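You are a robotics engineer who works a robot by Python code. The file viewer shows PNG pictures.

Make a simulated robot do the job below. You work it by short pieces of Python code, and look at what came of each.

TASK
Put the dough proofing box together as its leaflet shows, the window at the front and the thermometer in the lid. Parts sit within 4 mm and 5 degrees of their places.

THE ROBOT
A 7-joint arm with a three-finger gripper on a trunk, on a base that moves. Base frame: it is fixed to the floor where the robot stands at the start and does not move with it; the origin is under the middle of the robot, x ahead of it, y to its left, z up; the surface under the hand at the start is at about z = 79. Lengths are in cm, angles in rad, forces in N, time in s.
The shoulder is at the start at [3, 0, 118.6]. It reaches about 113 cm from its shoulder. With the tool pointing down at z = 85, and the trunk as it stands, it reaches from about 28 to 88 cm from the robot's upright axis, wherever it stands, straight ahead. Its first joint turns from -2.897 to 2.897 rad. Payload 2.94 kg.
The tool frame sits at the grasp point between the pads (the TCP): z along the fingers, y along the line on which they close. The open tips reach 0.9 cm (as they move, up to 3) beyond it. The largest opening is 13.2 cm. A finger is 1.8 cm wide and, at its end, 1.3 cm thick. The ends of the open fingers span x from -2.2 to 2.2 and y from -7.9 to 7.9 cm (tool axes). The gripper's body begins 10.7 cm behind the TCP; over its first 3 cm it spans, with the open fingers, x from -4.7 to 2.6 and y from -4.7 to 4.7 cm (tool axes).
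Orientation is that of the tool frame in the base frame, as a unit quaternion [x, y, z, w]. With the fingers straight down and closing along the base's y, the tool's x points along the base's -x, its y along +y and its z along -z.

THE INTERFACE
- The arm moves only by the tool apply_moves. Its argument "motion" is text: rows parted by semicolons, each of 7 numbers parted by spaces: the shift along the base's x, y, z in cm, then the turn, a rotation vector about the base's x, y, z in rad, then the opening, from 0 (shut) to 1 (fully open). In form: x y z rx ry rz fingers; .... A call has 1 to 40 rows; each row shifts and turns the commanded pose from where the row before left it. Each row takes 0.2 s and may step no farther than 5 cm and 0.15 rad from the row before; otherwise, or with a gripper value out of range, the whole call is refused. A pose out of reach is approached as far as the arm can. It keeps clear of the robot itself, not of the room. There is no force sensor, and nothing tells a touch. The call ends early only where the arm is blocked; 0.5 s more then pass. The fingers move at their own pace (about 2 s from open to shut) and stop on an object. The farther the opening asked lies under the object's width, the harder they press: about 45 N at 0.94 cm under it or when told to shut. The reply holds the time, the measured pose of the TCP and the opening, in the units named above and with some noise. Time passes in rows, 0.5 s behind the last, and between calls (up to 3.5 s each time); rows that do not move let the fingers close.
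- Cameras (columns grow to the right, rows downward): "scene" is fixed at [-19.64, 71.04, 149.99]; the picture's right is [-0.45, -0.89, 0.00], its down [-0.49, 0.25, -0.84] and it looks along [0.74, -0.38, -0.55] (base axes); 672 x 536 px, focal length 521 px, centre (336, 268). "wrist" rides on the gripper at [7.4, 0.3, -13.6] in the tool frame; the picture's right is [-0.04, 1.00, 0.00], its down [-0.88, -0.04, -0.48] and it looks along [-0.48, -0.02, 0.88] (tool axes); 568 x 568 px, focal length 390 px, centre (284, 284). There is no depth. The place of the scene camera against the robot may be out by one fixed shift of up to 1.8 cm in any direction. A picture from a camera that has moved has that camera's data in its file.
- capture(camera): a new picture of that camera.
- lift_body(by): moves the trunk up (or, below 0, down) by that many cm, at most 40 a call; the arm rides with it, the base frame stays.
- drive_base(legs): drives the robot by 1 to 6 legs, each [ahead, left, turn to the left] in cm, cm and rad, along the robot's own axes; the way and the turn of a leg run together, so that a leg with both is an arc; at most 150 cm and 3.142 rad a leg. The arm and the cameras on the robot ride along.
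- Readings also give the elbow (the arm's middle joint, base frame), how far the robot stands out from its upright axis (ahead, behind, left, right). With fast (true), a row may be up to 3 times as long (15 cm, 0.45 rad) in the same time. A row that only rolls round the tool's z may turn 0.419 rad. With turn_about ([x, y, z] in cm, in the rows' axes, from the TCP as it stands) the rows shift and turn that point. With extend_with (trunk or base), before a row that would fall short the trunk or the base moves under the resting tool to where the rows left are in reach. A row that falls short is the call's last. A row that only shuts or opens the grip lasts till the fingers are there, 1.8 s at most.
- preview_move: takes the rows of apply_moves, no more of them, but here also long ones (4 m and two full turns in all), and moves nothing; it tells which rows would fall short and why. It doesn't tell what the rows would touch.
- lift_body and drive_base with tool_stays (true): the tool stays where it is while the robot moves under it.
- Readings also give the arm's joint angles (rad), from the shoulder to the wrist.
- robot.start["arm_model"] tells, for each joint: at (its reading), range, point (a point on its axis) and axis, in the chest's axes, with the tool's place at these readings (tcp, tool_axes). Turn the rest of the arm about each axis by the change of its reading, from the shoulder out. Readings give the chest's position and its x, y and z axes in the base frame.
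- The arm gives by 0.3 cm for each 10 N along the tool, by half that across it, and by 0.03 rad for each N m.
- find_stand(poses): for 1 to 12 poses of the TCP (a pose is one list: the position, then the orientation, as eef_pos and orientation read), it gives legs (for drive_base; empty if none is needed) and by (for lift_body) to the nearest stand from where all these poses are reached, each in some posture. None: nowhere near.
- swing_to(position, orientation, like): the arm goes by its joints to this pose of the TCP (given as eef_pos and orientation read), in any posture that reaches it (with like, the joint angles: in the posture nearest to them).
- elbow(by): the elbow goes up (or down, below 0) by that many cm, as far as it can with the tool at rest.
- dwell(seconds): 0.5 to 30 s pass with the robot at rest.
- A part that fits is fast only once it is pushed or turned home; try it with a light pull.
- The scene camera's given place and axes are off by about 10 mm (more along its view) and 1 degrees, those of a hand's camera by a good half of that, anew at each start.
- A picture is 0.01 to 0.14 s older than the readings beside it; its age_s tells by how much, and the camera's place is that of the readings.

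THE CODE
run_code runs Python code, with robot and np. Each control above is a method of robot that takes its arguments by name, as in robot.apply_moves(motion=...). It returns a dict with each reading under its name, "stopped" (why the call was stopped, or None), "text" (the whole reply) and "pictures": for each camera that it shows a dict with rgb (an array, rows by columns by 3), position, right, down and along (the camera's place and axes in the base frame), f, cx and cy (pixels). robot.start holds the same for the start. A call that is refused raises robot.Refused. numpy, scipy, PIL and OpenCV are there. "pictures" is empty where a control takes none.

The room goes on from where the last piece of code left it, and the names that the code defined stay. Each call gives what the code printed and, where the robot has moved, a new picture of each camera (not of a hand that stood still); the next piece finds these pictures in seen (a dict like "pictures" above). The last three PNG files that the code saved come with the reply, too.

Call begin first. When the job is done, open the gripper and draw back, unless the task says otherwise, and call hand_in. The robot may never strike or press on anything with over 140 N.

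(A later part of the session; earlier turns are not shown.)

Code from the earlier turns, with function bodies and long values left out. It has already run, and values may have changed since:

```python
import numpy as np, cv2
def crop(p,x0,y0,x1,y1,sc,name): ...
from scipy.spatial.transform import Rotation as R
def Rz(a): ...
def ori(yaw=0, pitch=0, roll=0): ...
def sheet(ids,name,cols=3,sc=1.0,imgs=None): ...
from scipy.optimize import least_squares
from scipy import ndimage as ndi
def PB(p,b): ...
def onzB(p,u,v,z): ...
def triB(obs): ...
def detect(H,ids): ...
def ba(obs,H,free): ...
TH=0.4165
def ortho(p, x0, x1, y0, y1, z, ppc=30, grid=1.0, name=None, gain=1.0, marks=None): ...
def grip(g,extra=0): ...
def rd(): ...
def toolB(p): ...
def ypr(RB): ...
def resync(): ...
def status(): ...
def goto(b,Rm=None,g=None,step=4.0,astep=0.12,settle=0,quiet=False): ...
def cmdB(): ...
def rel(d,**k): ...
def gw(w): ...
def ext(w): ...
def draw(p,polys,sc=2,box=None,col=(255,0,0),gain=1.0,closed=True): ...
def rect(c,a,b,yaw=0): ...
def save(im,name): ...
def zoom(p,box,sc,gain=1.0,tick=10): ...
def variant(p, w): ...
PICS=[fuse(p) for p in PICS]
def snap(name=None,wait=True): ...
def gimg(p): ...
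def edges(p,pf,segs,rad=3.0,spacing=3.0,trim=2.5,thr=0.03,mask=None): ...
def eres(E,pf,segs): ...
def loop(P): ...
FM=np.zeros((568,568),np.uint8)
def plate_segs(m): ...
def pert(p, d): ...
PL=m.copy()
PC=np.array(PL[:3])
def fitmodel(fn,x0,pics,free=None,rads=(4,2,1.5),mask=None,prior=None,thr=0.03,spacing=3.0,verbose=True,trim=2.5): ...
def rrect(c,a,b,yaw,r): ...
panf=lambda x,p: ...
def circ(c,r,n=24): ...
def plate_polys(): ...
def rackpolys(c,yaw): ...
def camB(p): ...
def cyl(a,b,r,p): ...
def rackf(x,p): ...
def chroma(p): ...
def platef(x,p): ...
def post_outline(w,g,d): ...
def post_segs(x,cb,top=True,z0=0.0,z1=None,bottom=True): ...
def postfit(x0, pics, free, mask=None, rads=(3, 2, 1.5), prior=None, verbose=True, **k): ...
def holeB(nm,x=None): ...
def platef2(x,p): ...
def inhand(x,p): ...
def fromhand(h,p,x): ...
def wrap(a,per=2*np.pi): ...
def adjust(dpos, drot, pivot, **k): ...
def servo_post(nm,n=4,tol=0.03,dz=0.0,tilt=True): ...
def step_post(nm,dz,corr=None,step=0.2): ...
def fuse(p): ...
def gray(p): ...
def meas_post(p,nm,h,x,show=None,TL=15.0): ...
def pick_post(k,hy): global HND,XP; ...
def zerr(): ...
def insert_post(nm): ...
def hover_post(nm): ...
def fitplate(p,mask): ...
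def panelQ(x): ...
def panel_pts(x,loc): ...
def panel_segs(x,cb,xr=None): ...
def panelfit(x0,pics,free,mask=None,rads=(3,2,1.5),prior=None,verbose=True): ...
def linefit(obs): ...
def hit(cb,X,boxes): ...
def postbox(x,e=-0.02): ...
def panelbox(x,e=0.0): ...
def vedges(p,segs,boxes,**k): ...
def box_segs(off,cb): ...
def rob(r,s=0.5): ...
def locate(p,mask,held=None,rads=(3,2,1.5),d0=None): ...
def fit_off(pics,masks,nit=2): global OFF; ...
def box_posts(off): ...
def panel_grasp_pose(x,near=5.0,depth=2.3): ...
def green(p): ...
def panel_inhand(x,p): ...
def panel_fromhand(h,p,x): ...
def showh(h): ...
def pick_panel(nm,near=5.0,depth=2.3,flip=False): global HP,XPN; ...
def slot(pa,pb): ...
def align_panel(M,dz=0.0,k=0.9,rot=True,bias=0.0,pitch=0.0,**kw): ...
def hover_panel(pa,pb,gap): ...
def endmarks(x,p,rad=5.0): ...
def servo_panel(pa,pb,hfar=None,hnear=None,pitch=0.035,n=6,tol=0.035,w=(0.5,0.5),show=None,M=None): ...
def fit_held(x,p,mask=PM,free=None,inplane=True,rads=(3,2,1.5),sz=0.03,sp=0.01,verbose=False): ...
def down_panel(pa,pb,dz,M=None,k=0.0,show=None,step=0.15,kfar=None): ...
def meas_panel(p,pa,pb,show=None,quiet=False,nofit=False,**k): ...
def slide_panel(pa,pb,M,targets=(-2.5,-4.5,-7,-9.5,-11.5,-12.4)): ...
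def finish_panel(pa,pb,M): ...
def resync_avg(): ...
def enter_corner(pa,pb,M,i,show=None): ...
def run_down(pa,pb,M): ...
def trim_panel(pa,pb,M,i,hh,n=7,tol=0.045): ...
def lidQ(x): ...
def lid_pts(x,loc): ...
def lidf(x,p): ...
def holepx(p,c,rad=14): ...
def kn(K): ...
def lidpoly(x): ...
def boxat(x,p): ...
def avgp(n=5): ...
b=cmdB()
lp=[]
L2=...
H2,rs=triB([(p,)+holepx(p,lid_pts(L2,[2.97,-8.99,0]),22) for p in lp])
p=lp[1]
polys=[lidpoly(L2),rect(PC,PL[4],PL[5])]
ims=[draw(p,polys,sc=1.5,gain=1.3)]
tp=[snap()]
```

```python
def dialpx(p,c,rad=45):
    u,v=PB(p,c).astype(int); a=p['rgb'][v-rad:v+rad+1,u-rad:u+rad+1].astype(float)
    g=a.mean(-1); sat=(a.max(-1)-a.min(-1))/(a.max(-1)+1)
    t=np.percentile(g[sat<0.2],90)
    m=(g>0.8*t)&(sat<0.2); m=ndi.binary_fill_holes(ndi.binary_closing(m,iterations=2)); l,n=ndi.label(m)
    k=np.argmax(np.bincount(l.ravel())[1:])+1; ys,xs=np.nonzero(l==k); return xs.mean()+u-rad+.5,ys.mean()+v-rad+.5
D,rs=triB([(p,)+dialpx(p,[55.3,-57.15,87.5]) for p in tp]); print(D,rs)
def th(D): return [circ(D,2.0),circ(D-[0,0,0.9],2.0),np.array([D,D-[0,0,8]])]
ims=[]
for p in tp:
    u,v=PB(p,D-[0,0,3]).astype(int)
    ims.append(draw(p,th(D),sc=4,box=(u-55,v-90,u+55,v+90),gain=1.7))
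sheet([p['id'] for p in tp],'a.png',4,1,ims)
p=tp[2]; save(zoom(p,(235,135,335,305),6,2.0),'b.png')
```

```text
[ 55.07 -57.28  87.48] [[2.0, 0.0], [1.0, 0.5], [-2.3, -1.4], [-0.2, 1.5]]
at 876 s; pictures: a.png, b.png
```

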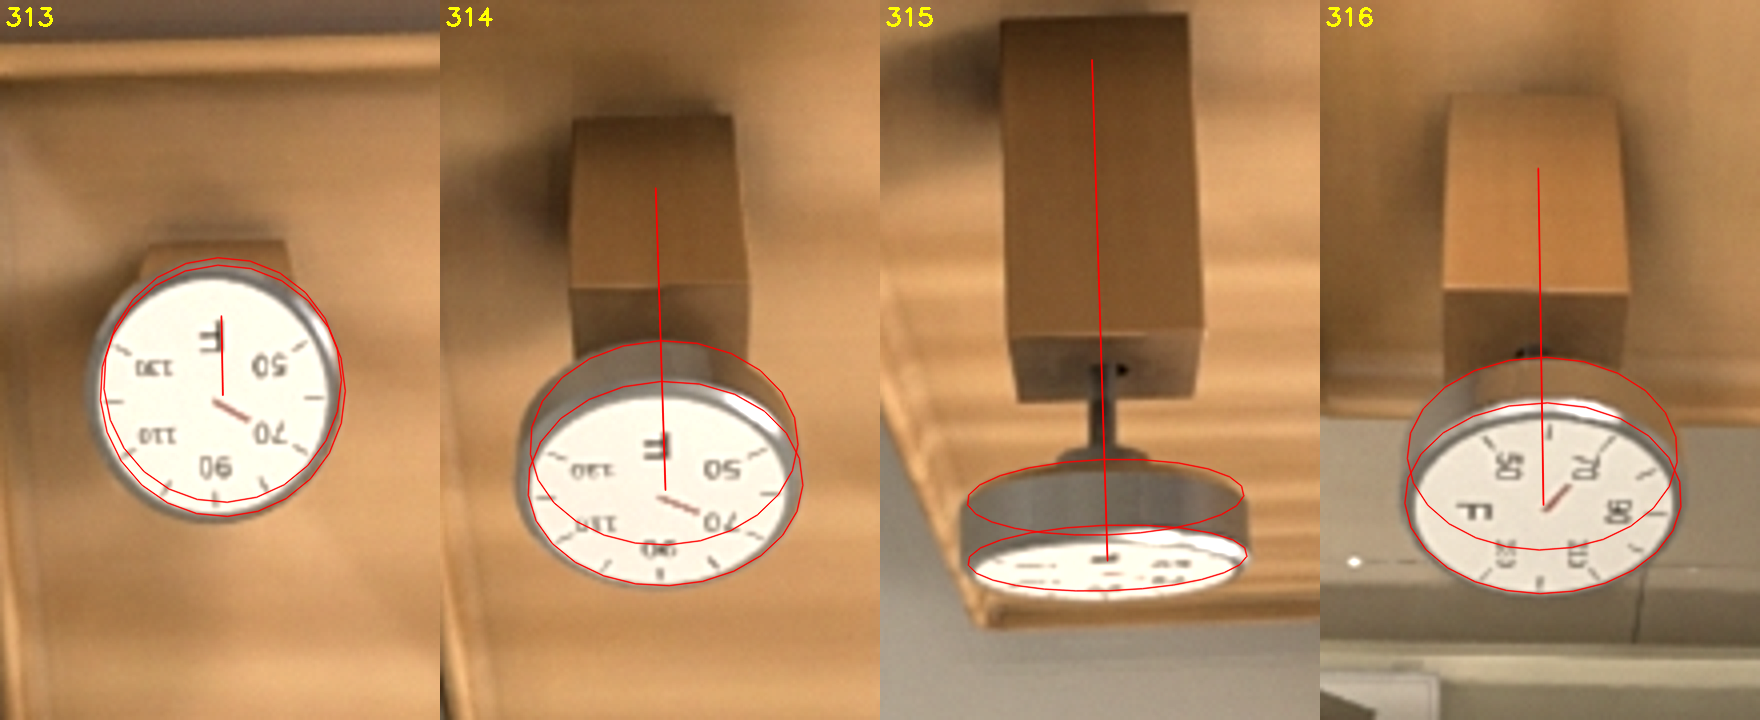

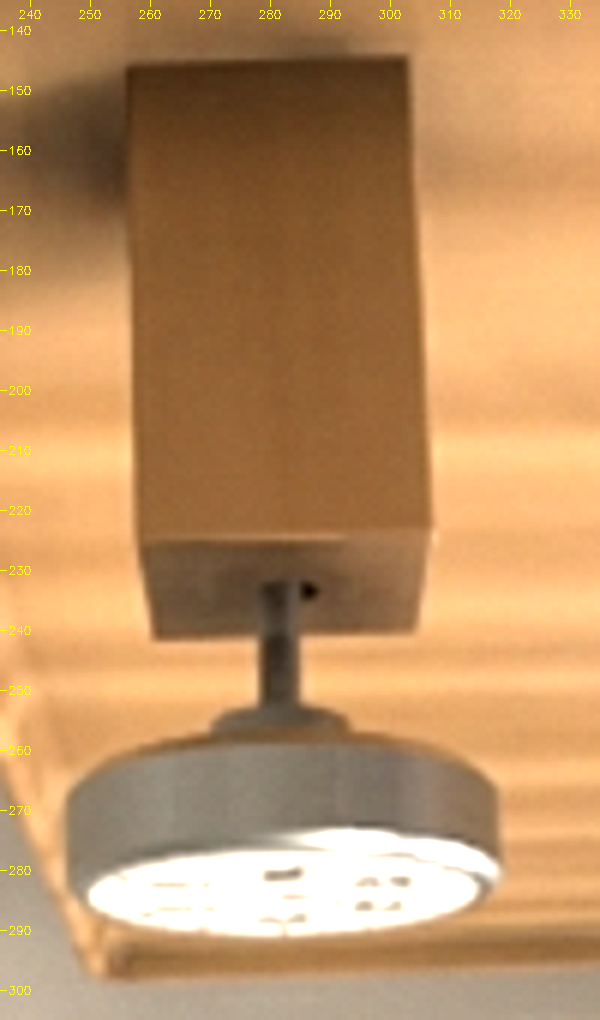

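```python
ims=[]
for p in lp:
    u,v=PB(p,H2).astype(int); ims.append(zoom(p,(u-22,v-22,u+22,v+22),10,1.3))
sheet([p['id'] for p in lp],'a.png',4,1,ims)
def dialf(x,p):
    c=np.array(x[:3]); Q=R.from_rotvec([x[3],x[4],0]); cb=camB(p)
    top=c+Q.apply(circ([0,0,0],x[5],48)); bot=c+Q.apply(circ([0,0,-x[6]],x[5],48))
    segs=[]
    n=Q.apply(circ([0,0,0],1,48))
    for i in range(48):
        j=(i+1)%48; facing=np.dot(n[i]+n[j],cb-top[i])>0
        segs.append((bot[i],bot[j]) if facing else (top[i],top[j]))
    return segs
for p in tp:
    x=fitmodel(dialf,[55.1,-57.3,87.55,0,0,2.08,1.1],[p],free=[0,1,2,5,6],rads=(3,2,1.5),mask=FM,prior=[.3,.3,.05,1,1,.1,.1],spacing=1.5)
DF=fitmodel(dialf,[55.1,-57.3,87.55,0,0,2.08,1.1],tp,free=[0,1,2,5,6],rads=(4,3,2),mask=FM,prior=[.3,.3,.3,1,1,.1,.1],spacing=1.5)
# leaflet pictures
print([ (p['id'],toolB(p)[0].round(0).tolist()) for p in PICS[:14]])
```

```text
fit [55.1, -57.3, 87.55, 0.0, 0.0, 2.08, 1.1] n 5 med 0.00
fit [55.1, -57.3, 87.55, 0.0, 0.0, 2.08, 1.1] n 5 med 0.00
fit [55.1, -57.3, 87.55, 0.0, 0.0, 2.08, 1.1] n 5 med 0.00
fit [55.1, -57.3, 87.55, 0.0, 0.0, 2.08, 1.1] n 5 med 0.00
fit [55.1, -57.3, 87.55, 0.0, 0.0, 2.08, 1.1] n 5 med 0.00
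[(0, [74.0, 6.0, 102.0]), (1, [74.0, -10.0, 102.0]), (2, [71.0, -7.0, 95.0]), (3, [59.0, -3.0, 100.0]), (4, [66.0, -3.0, 102.0]), (5, [60.0, -6.0, 103.0]), (6, [62.0, -7.0, 104.0]), (7, [62.0, -1.0, 104.0]), (8, [64.0, -5.0, 104.0]), (9, [62.0, -4.0, 100.0]), (10, [60.0, -1.0, 103.0]), (11, [62.0, 1.0, 104.0]), (12, [62.0, -5.0, 104.0]), (13, [63.0, -2.0, 104.0])]
at 876 s; pictures: a.png
```

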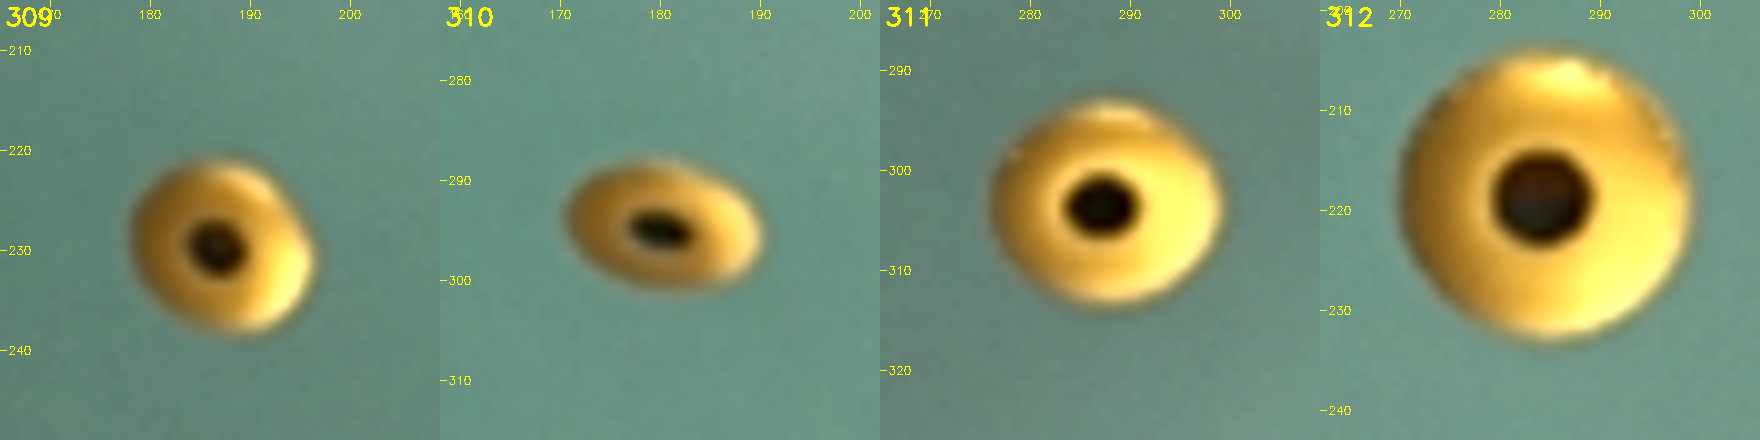

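```python
ims=[np.rot90(draw(PICS[i],[],sc=1.5,gain=1.4),2).copy() for i in (1,2)]
sheet([1,2],'a.png',2,1,ims)
```

```text
at 876 s; pictures: a.png
```

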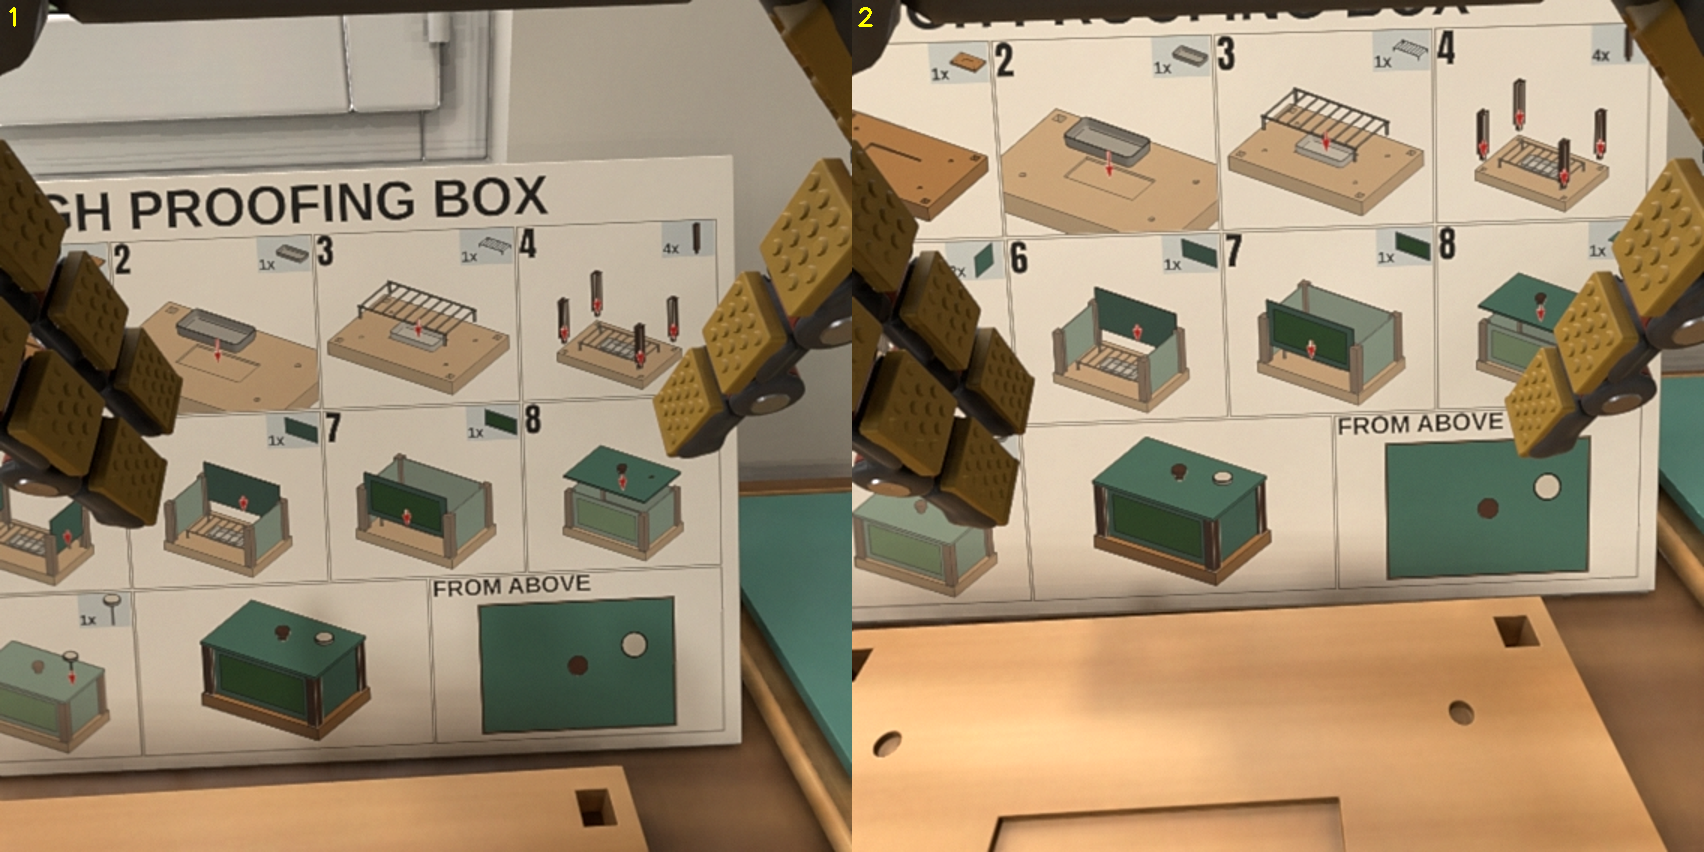

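```python
PT=0.25
DC=np.array([55.1,-57.35,87.0]); zt=np.array([np.sin(PT),0,-np.cos(PT)])
TG=DC-2.0*zt
goto([54,-56,98],ori(0,PT),g=gw(7.0))
goto(TG+[-0.2,0,4.0],settle=2,step=2)
pa=snap()
def dial_poly(c): return [circ(c+[0,0,0.55],2.09,48),circ(c-[0,0,0.55],2.09,48)]
uv=dialpx(pa,DC+[0,0,.55],55); print(uv,onzB(pa,*uv,87.55))
u,v=PB(pa,DC).astype(int)
sheet([pa['id']]*2,'a.png',2,1,[draw(pa,dial_poly(DC),sc=1.5,gain=1.5),draw(pa,dial_poly(DC),sc=6,box=(u-71,v-71,u+71,v+71),gain=1.5)])
```

```text
t 879.6 B [ 54.07 -56.06  98.03] ypr -0.001 0.250 0.002 err [ 0.07 -0.06  0.03] aerr [0.002, -0.0, -0.0] open 6.99 
t 880.8 B [ 54.63 -57.35  93.12] ypr -0.001 0.249 0.005 err [ 0.22 -0.    0.18] aerr [0.005, 0.001, 0.0] open 6.99 
pic 317
(np.float64(287.8453858607663), np.float64(216.34214786832166)) [ 55.17 -57.32  87.55]
at 881 s; pictures: scene, wrist, a.png
```

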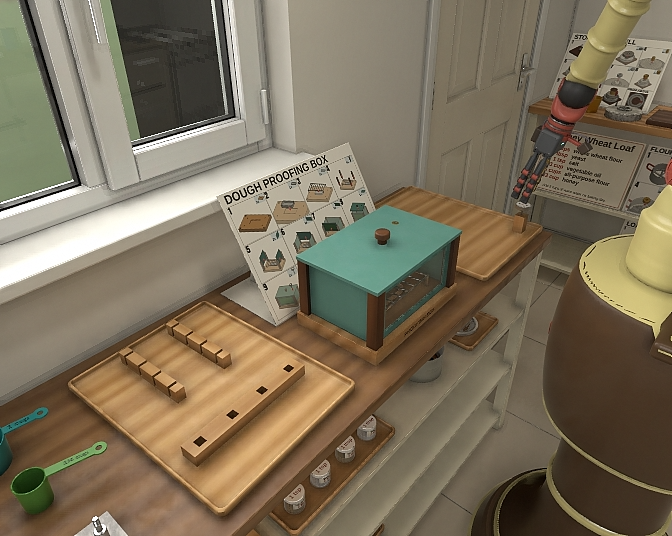

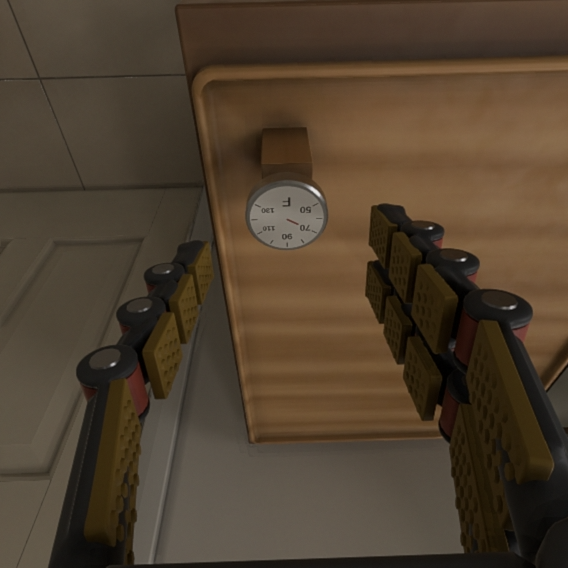

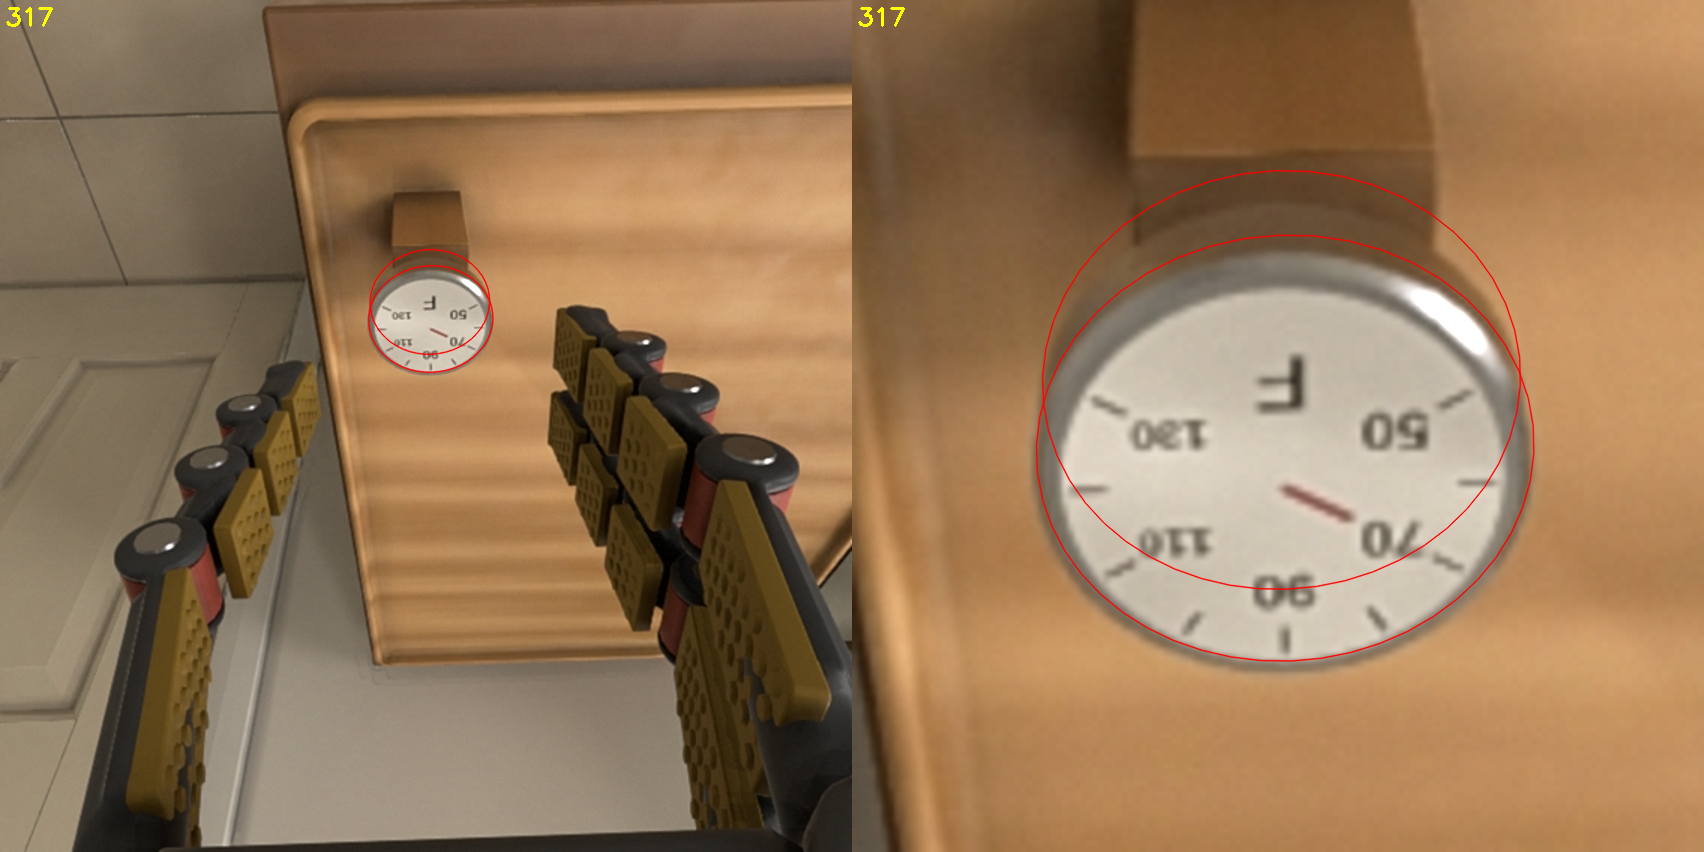

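```python
DC=np.array([55.2,-57.35,87.1]); TG=DC-1.95*zt
goto(TG+[-0.2,0,-0.15],settle=2,step=1.5)
grip(gw(5.0))
P,A=avgp(3); print('want',TG)
pa=snap()
def dial_poly(c): return [circ(c+[0,0,0.45],2.09,48),circ(c-[0,0,0.45],2.09,48)]
uv=dialpx(pa,DC+[0,0,.45],60); print(uv,onzB(pa,*uv,87.55),toolB(pa)[0])
u,v=PB(pa,DC).astype(int)
sheet([pa['id']]*2,'a.png',2,1,[draw(pa,dial_poly(DC),sc=1.5,gain=1.5),draw(pa,dial_poly(DC),sc=4.26,box=(u-100,v-100,u+100,v+100),gain=1.5)])
```

```text
t 882.5 B [ 54.76 -57.51  88.79] ypr -0.001 0.249 0.005 err [ 0.24 -0.16 -0.05] aerr [0.005, 0.001, 0.0] open 6.99 
opening 5.0
avg B 54.79 -57.52 88.81 ypr 0.0012 0.2466 0.0031 err [ 0.27 -0.17 -0.03]
want [ 54.72 -57.35  88.99]
pic 318
(np.float64(284.00107700592355), np.float64(268.2937533656435)) [ 55.09 -57.72  87.55] [ 54.76 -57.48  88.85]
at 885 s; pictures: scene, wrist, a.png
```

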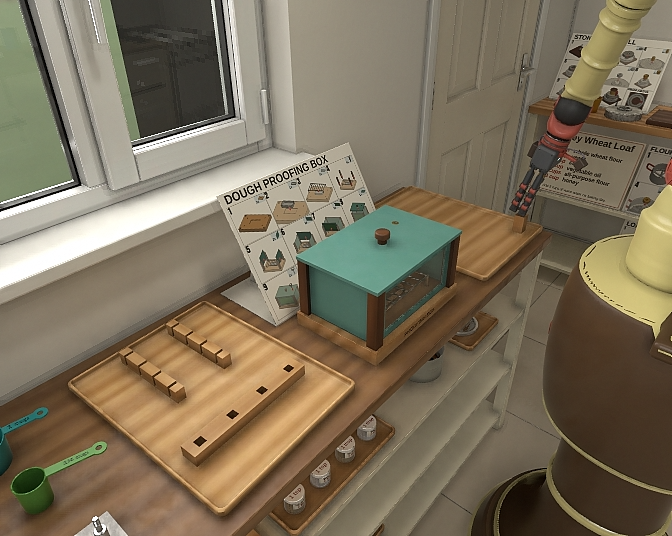

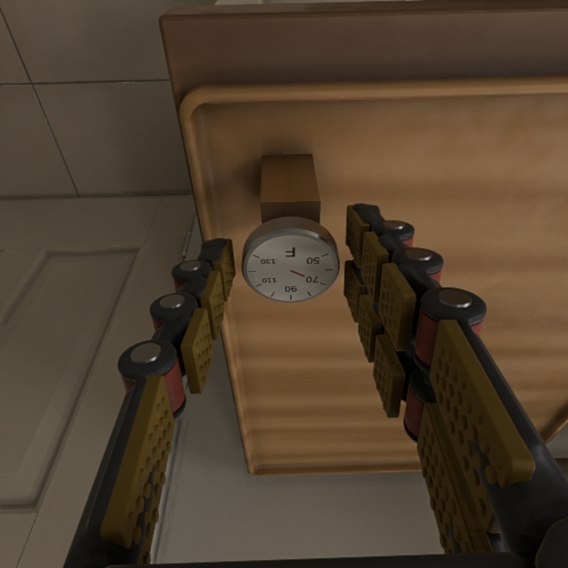

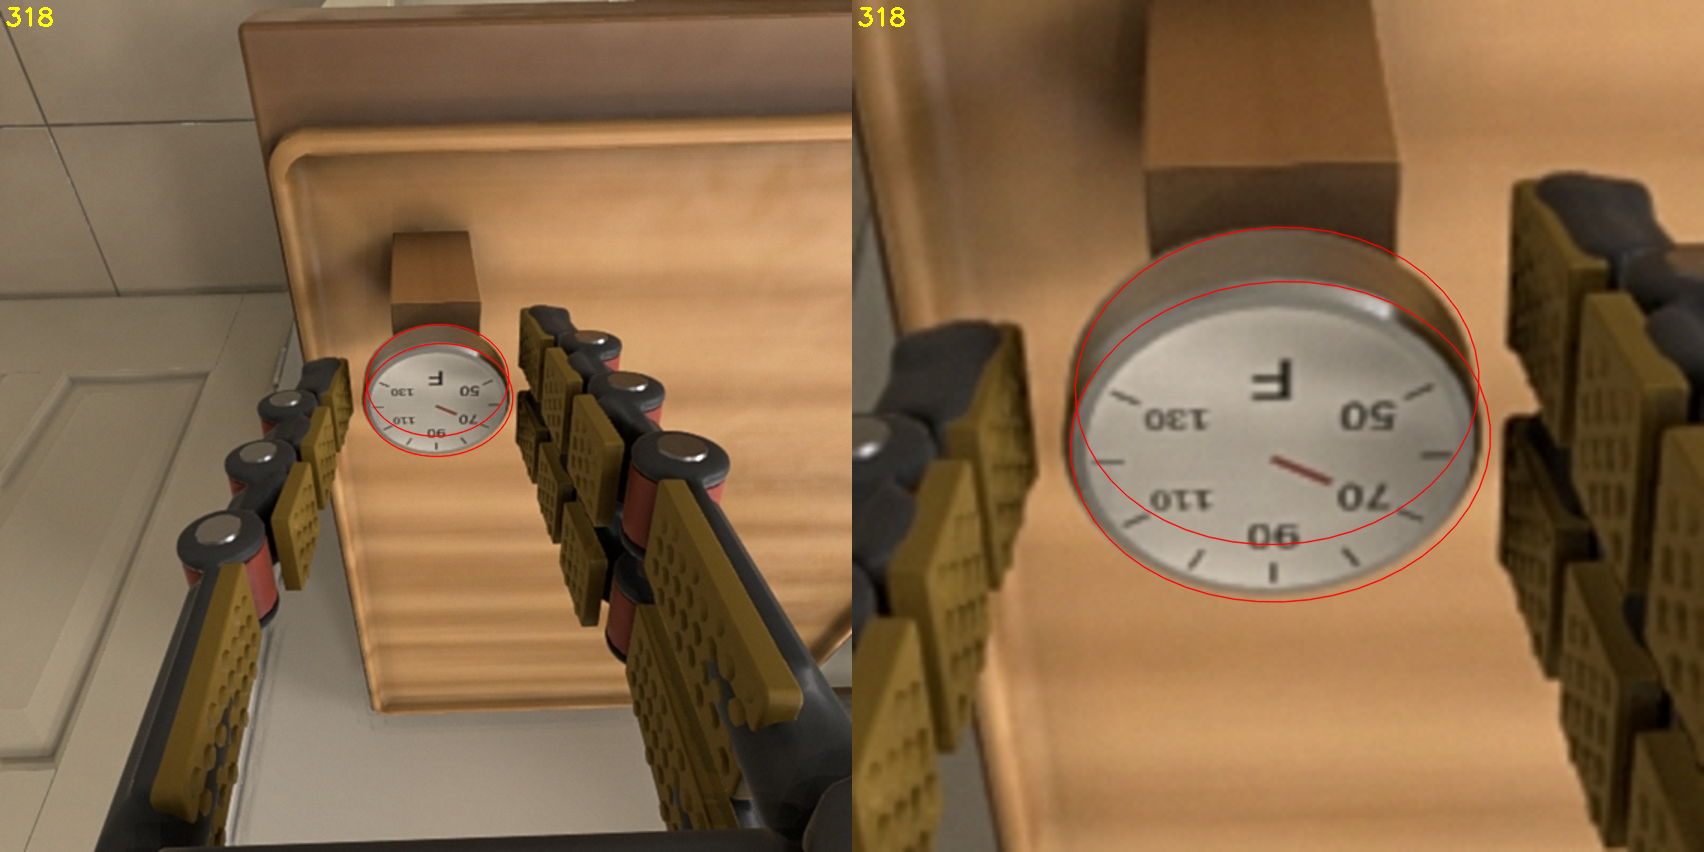

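```python
rel([-0.03,0.08,0.1],settle=1)
grip(gw(3.45),2)
P0,A0=avgp(3)
pb=snap()
rel([0,0,1.0],step=0.5,settle=1)
rel([0,0,1.0],step=0.5,settle=1)
pc=snap()
sheet([pb['id'],pc['id']],'a.png',2,1,[zoom(p,(190,110,390,320),4,1.6) for p in (pb,pc)])
```

```text
t 885.3 B [ 54.77 -57.38  88.96] ypr 0.001 0.246 0.001 err [ 0.28 -0.11  0.02] aerr [0.001, 0.004, 0.002] open 5.0 
opening 4.12
avg B 54.64 -57.23 89.02 ypr 0.0012 0.2466 0.0031 err [0.15 0.04 0.08]
pic 319
t 889.6 B [ 54.54 -57.29  90.02] ypr 0.001 0.247 0.003 err [ 0.06 -0.02  0.08] aerr [0.003, 0.003, 0.002] open 4.12 
t 890.5 B [ 54.57 -57.38  91.02] ypr -0.001 0.251 0.004 err [ 0.08 -0.11  0.08] aerr [0.004, -0.001, 0.0] open 4.12 
pic 320
at 891 s; pictures: scene, wrist, a.png
```

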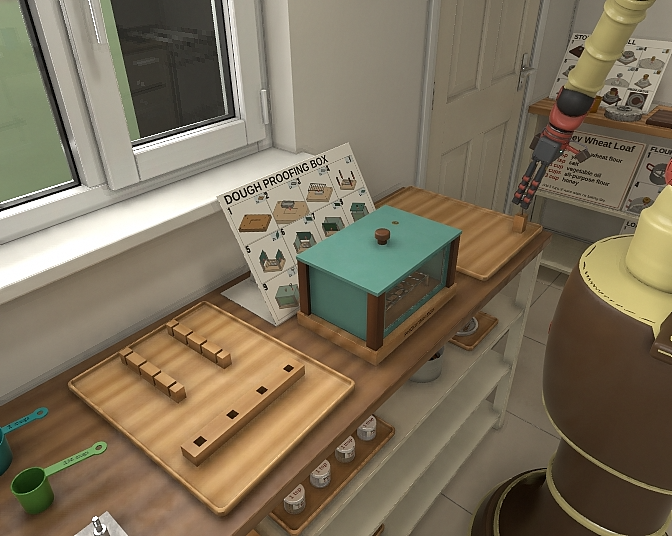

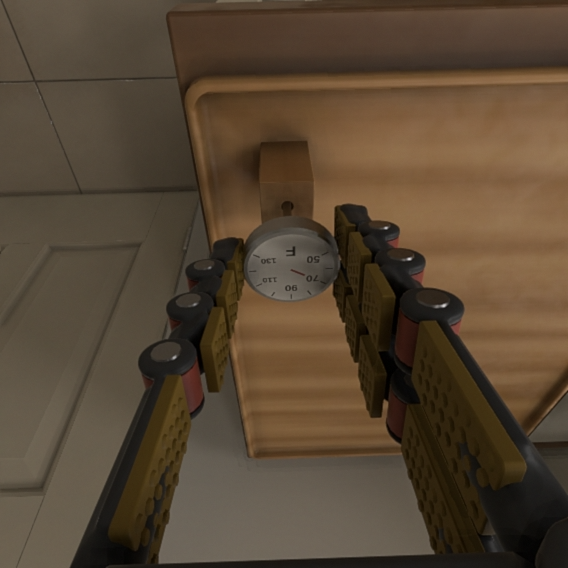

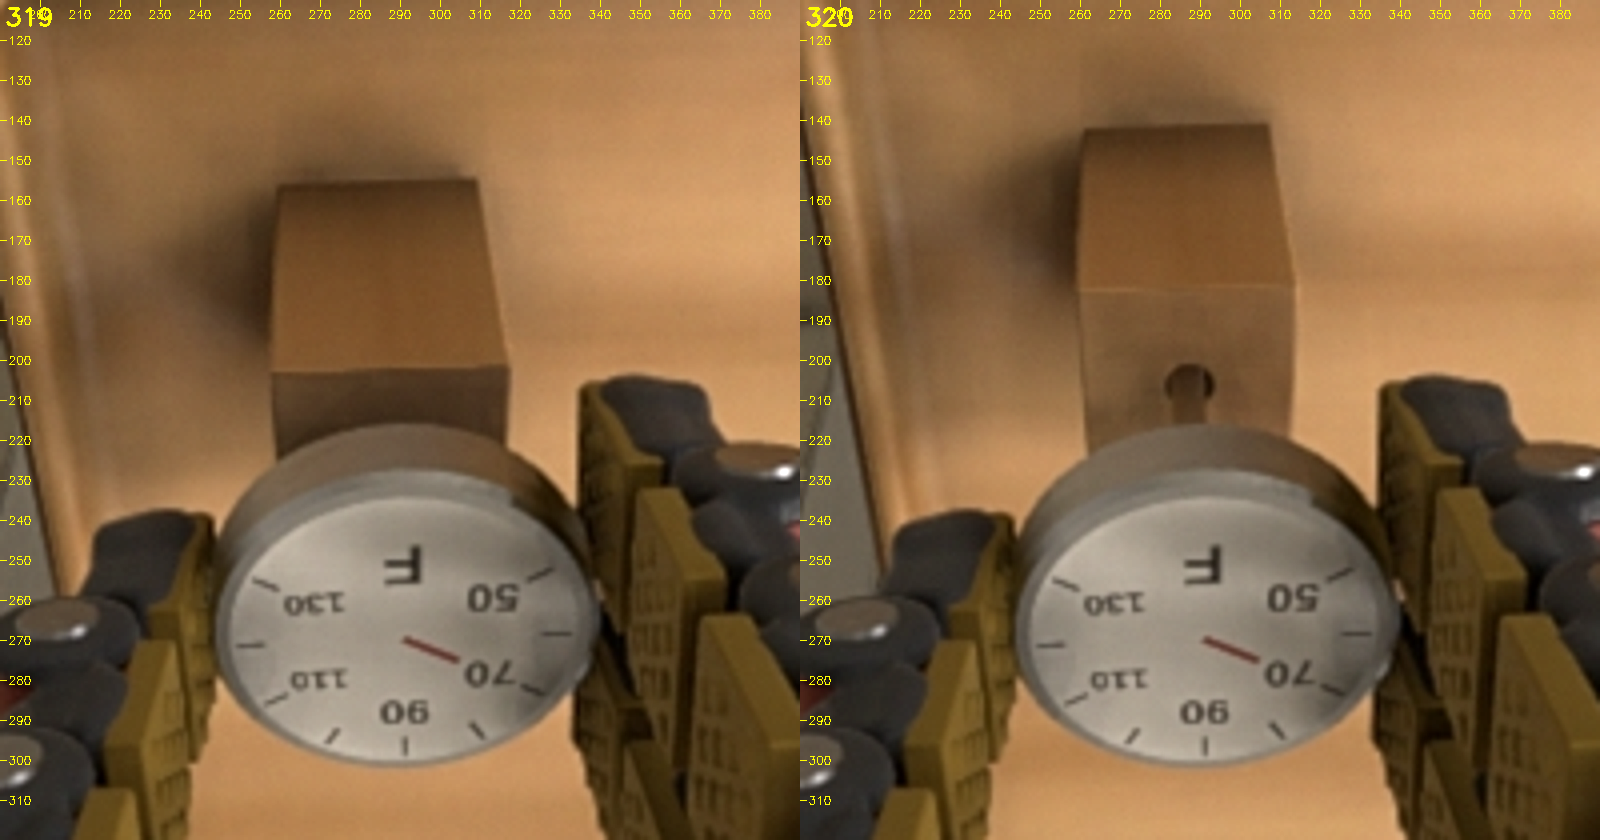

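```python
up=[pc]
for dz in [1.0,0.8,0.6,0.6,0.6,1.0]:
    rel([0,0,dz],step=0.5,settle=1,quiet=True); up.append(snap())
for p in up: print(p['id'],toolB(p)[0])
sheet([p['id'] for p in up[1:]],'a.png',6,1,[zoom(p,(262,145,312,230),6,2.0) for p in up[1:]])
```

```text
pic 321
pic 322
pic 323
pic 324
pic 325
pic 326
320 [ 54.54 -57.3   90.98]
321 [ 54.53 -57.31  91.96]
322 [ 54.58 -57.31  92.81]
323 [ 54.55 -57.3   93.33]
324 [ 54.53 -57.29  94.01]
325 [ 54.55 -57.53  94.69]
326 [ 54.52 -57.28  95.6 ]
at 899 s; pictures: scene, wrist, a.png
```

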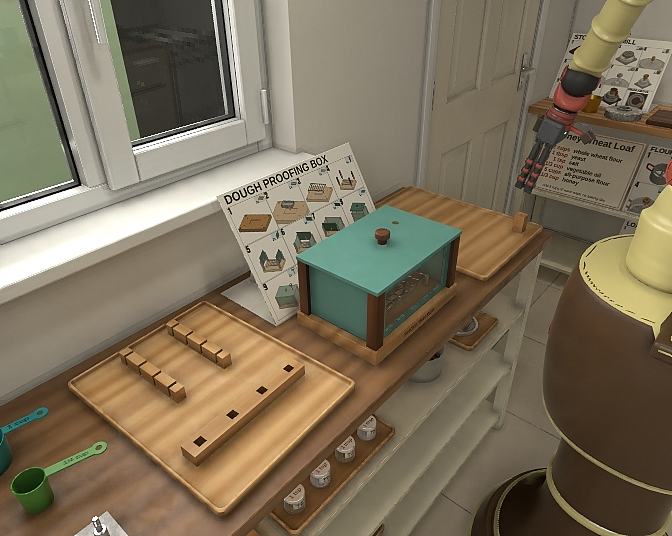

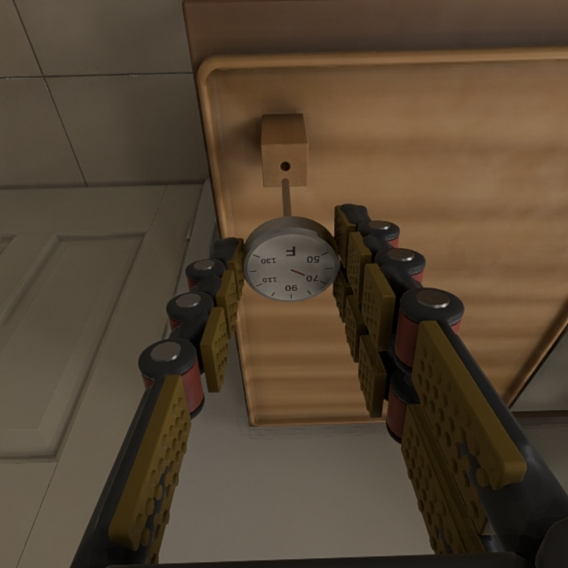

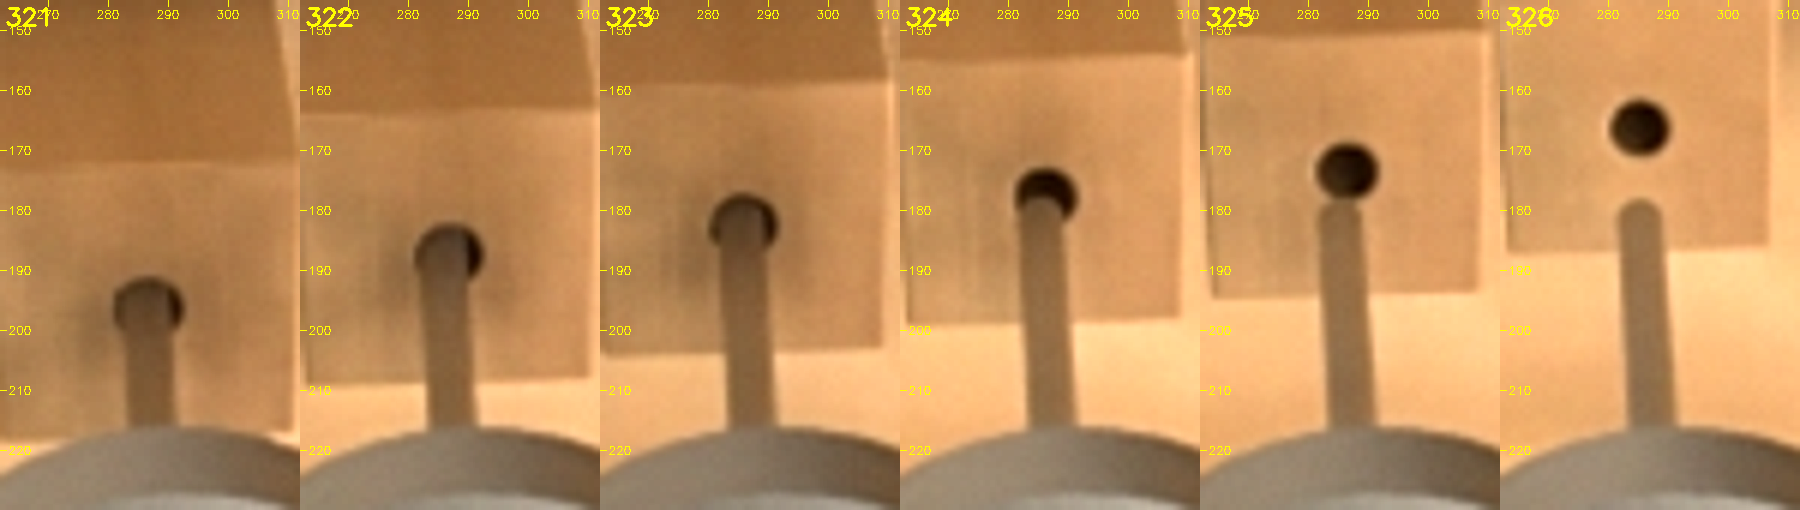

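```python
def darkpx(p,u,v,rad=8,frac=0.5):
    u0,v0=int(u),int(v); g=p['rgb'][v0-rad:v0+rad+1,u0-rad:u0+rad+1].astype(float)[...,0]
    lo=np.percentile(g,3); hi=np.median(np.r_[g[0],g[-1],g[:,0],g[:,-1]])
    w=np.clip((hi*0.8-g)/(hi*0.8-lo*1.0-0.25*(hi-lo)),0,1); ys,xs=np.mgrid[:2*rad+1,:2*rad+1]
    return (w*xs).sum()/w.sum()+u0-rad+.5,(w*ys).sum()/w.sum()+v0-rad+.5
def blockf(x,p):
    Q=Rz(x[3]); c=np.array(x[:3]); h=x[4]/2
    return loop(c+Q.apply([[h,h,0],[-h,h,0],[-h,-h,0],[h,-h,0]]))
BL=fitmodel(blockf,[55.1,-57.3,84.4,0,2.9],up[2:]+[tp[2],tp[3]],rads=(4,2,1.5),prior=[.3,.3,.3,.05,.2],spacing=1.5)
print(darkpx(up[-1],285,166,7),onzB(up[-1],*darkpx(up[-1],285,166,7),BL[2]))
hv={320:(287.5,206.2),321:(286.8,196.3),322:(286.8,187.4),323:(286,182.5),324:(286.2,177.9),325:(286.4,173.5),326:(285.3,166.3)}
for p in up:
    h=onzB(p,*hv[p['id']],BL[2]); print(p['id'],h,(h-toolB(p)[0]).round(2), 'tip on that plane',(onzB(p,285.3,181.4,BL[2])-toolB(p)[0]).round(2), np.round(ypr(Rz(-TH)*R.from_quat(p['quat'])),3).tolist())
sheet([p['id'] for p in [up[3],up[-1],tp[2],tp[3]]],'a.png',4,1,[draw(p,[np.array([s[0] for s in blockf(BL,p)])],sc=5,box=tuple(np.r_[PB(p,BL[:3]).astype(int)-40,PB(p,BL[:3]).astype(int)+40].tolist()),gain=1.8) for p in [up[3],up[-1],tp[2],tp[3]]])
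```

```text
fit [54.92, -57.259, 84.628, -0.019, 2.724] n 603 med 0.51
(np.float64(285.43445717978267), np.float64(166.3493378716004)) [ 54.96 -57.2   84.63]
320 [ 54.97 -57.24  84.63] [ 0.43  0.06 -6.35] tip on that plane [-0.99 -0.01 -6.35] [-0.001, 0.251, 0.004]
321 [ 54.92 -57.26  84.63] [ 0.38  0.05 -7.33] tip on that plane [-0.5  -0.   -7.33] [0.001, 0.245, 0.006]
322 [ 54.9  -57.23  84.63] [ 0.32  0.09 -8.18] tip on that plane [-0.04  0.01 -8.18] [0.001, 0.245, 0.006]
323 [ 54.85 -57.25  84.63] [ 0.3   0.05 -8.7 ] tip on that plane [ 0.23  0.02 -8.7 ] [0.001, 0.245, 0.006]
324 [ 54.91 -57.21  84.63] [ 0.38  0.08 -9.38] tip on that plane [ 0.6   0.02 -9.38] [0.001, 0.247, 0.005]
325 [ 54.99 -57.4   84.63] [  0.44   0.12 -10.07] tip on that plane [  0.95   0.04 -10.07] [0.001, 0.245, 0.006]
326 [ 54.96 -57.21  84.63] [  0.44   0.07 -10.97] tip on that plane [  1.44   0.04 -10.97] [0.001, 0.245, 0.006]
at 899 s; pictures: a.png
```

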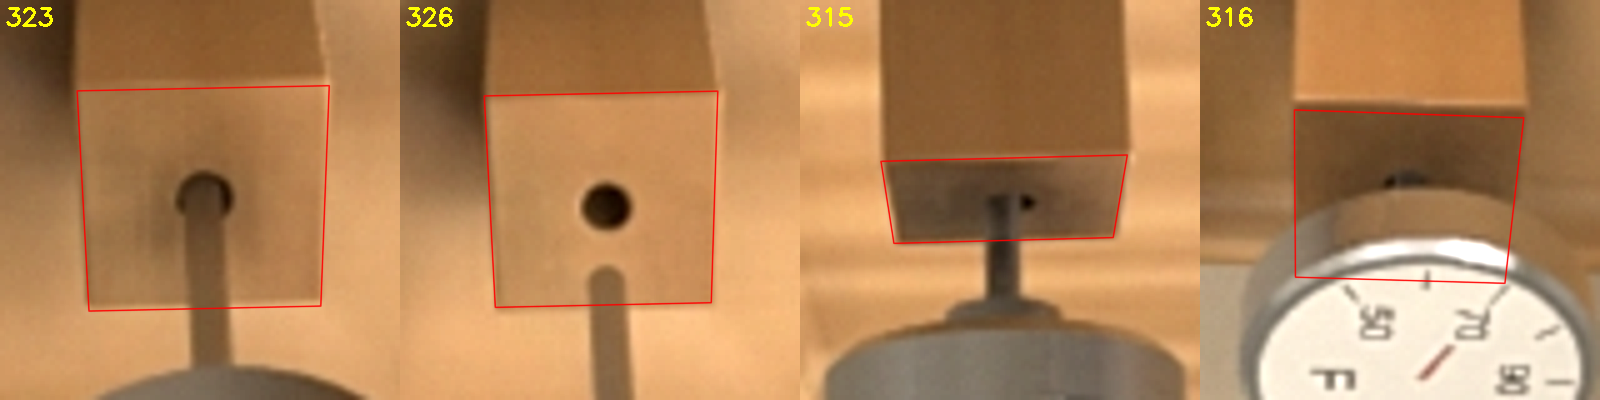

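```python
TIP=np.array([0.40,0.02,-9.0]); HZ=96.27
goto([56,-52,109],step=3,quiet=True)
goto([66.7,-12.55,109],step=3,quiet=True)
goto([66.7,-12.55,107.2],step=1,settle=2)
def look():
    p=snap(); t=toolB(p)[0]
    uv=holepx(p,[67.25,-12.55,HZ],22); h=onzB(p,*uv,HZ)
    print('tool',t,'hole',h,'px',np.round(uv,1),'hole-tip',(h-t-TIP).round(2))
    return p,h-t-TIP
p,e=look()
save(zoom(p,(245,130,325,240),8,1.6),'a.png')
```

```text
t 905.2 B [ 66.95 -12.51 107.24] ypr 0.001 0.249 0.005 err [0.25 0.04 0.04] aerr [0.005, 0.001, 0.002] open 4.12 
pic 327
tool [ 66.99 -12.46 107.29] hole [ 67.22 -12.57  96.27] px [282.6 162.9] hole-tip [-0.17 -0.13 -2.02]
at 906 s; pictures: scene, wrist, a.png
```

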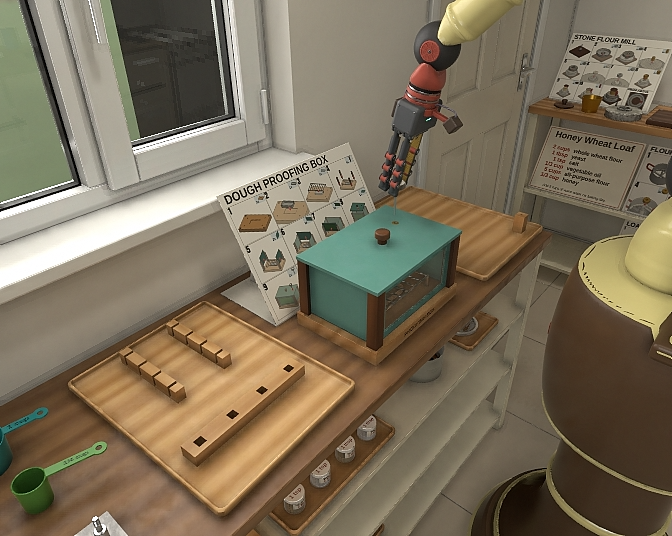

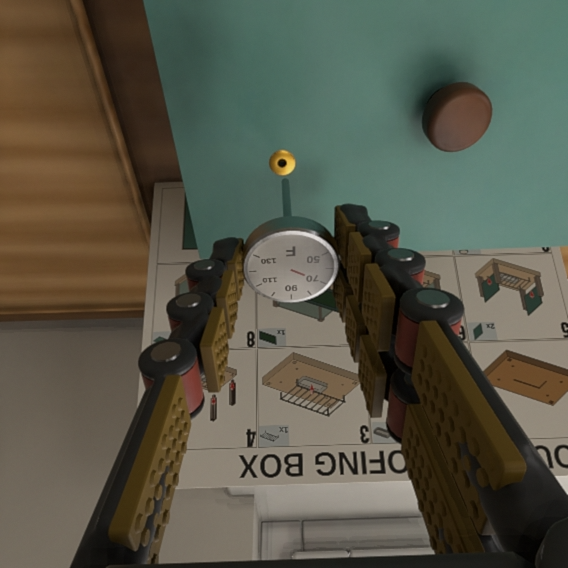

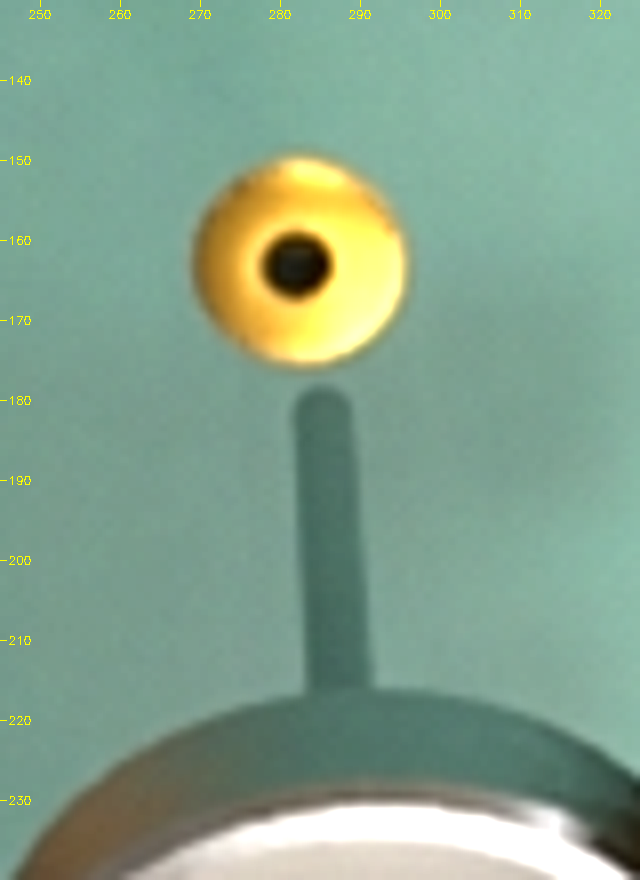

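```python
def ring(p,h0,fitr=False,r0=0.87):
    a=p['rgb'].astype(float); ch=(a[...,0]-a[...,2])/(a[...,0]+a[...,2]+1)
    x=np.array([h0[0],h0[1],r0])
    for it in range(3):
        pts=[]
        for an in np.linspace(0,2*np.pi,72,endpoint=False):
            d=np.array([np.cos(an),np.sin(an),0])
            if d[0]>0 and abs(d[1])<0.55: continue
            rs=np.linspace(x[2]-0.25,x[2]+0.25,41); uv=PB(p,np.array([x[0],x[1],HZ])+rs[:,None]*d)
            v=ndi.map_coordinates(ch,[uv[:,1]-.5,uv[:,0]-.5],order=1); m=(v[:6].mean()+v[-6:].mean())/2
            k=np.nonzero((v[:-1]>m)&(v[1:]<=m))[0]
            if len(k): k=k[-1]; r=rs[k]+(v[k]-m)/(v[k]-v[k+1])*(rs[1]-rs[0]); pts.append(x[:2]+r*d[:2])
        pts=np.array(pts)
        x=least_squares(lambda y: np.linalg.norm(pts-y[:2],axis=1)-y[2],x,loss='soft_l1',f_scale=0.02).x
    return x
def look(show=True):
    p=snap(); t=toolB(p)[0]
    x=ring(p,[67.24,-12.56]); h=np.r_[x[:2],HZ]
    print('tool',t,'hole',h.round(2),'r %.3f'%x[2],'px',PB(p,h).round(1),'hole-tip',(h-t-TIP).round(2),'zerr %.2f'%zerr())
    return p,h-t-TIP
print(ring(p,[67.24,-12.56]))
rel([-0.17,-0.13,-1.35],step=0.7,settle=2,quiet=True)
p,e=look()
sc=robot.capture(camera='scene')['pictures']['scene']
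save(zoom(p,(255,145,315,225),10,1.6),'a.png'); crop(sc,375,185,415,235,16,'b.png')
```

```text
[ 67.25 -12.56   0.8 ]
pic 328
tool [ 66.63 -12.69 105.88] hole [ 67.02 -12.6   96.27] r 0.803 px [286.6 176.4] hole-tip [-0.    0.07 -0.61] zerr 0.03
at 907 s; pictures: scene, wrist, a.png, b.png
```

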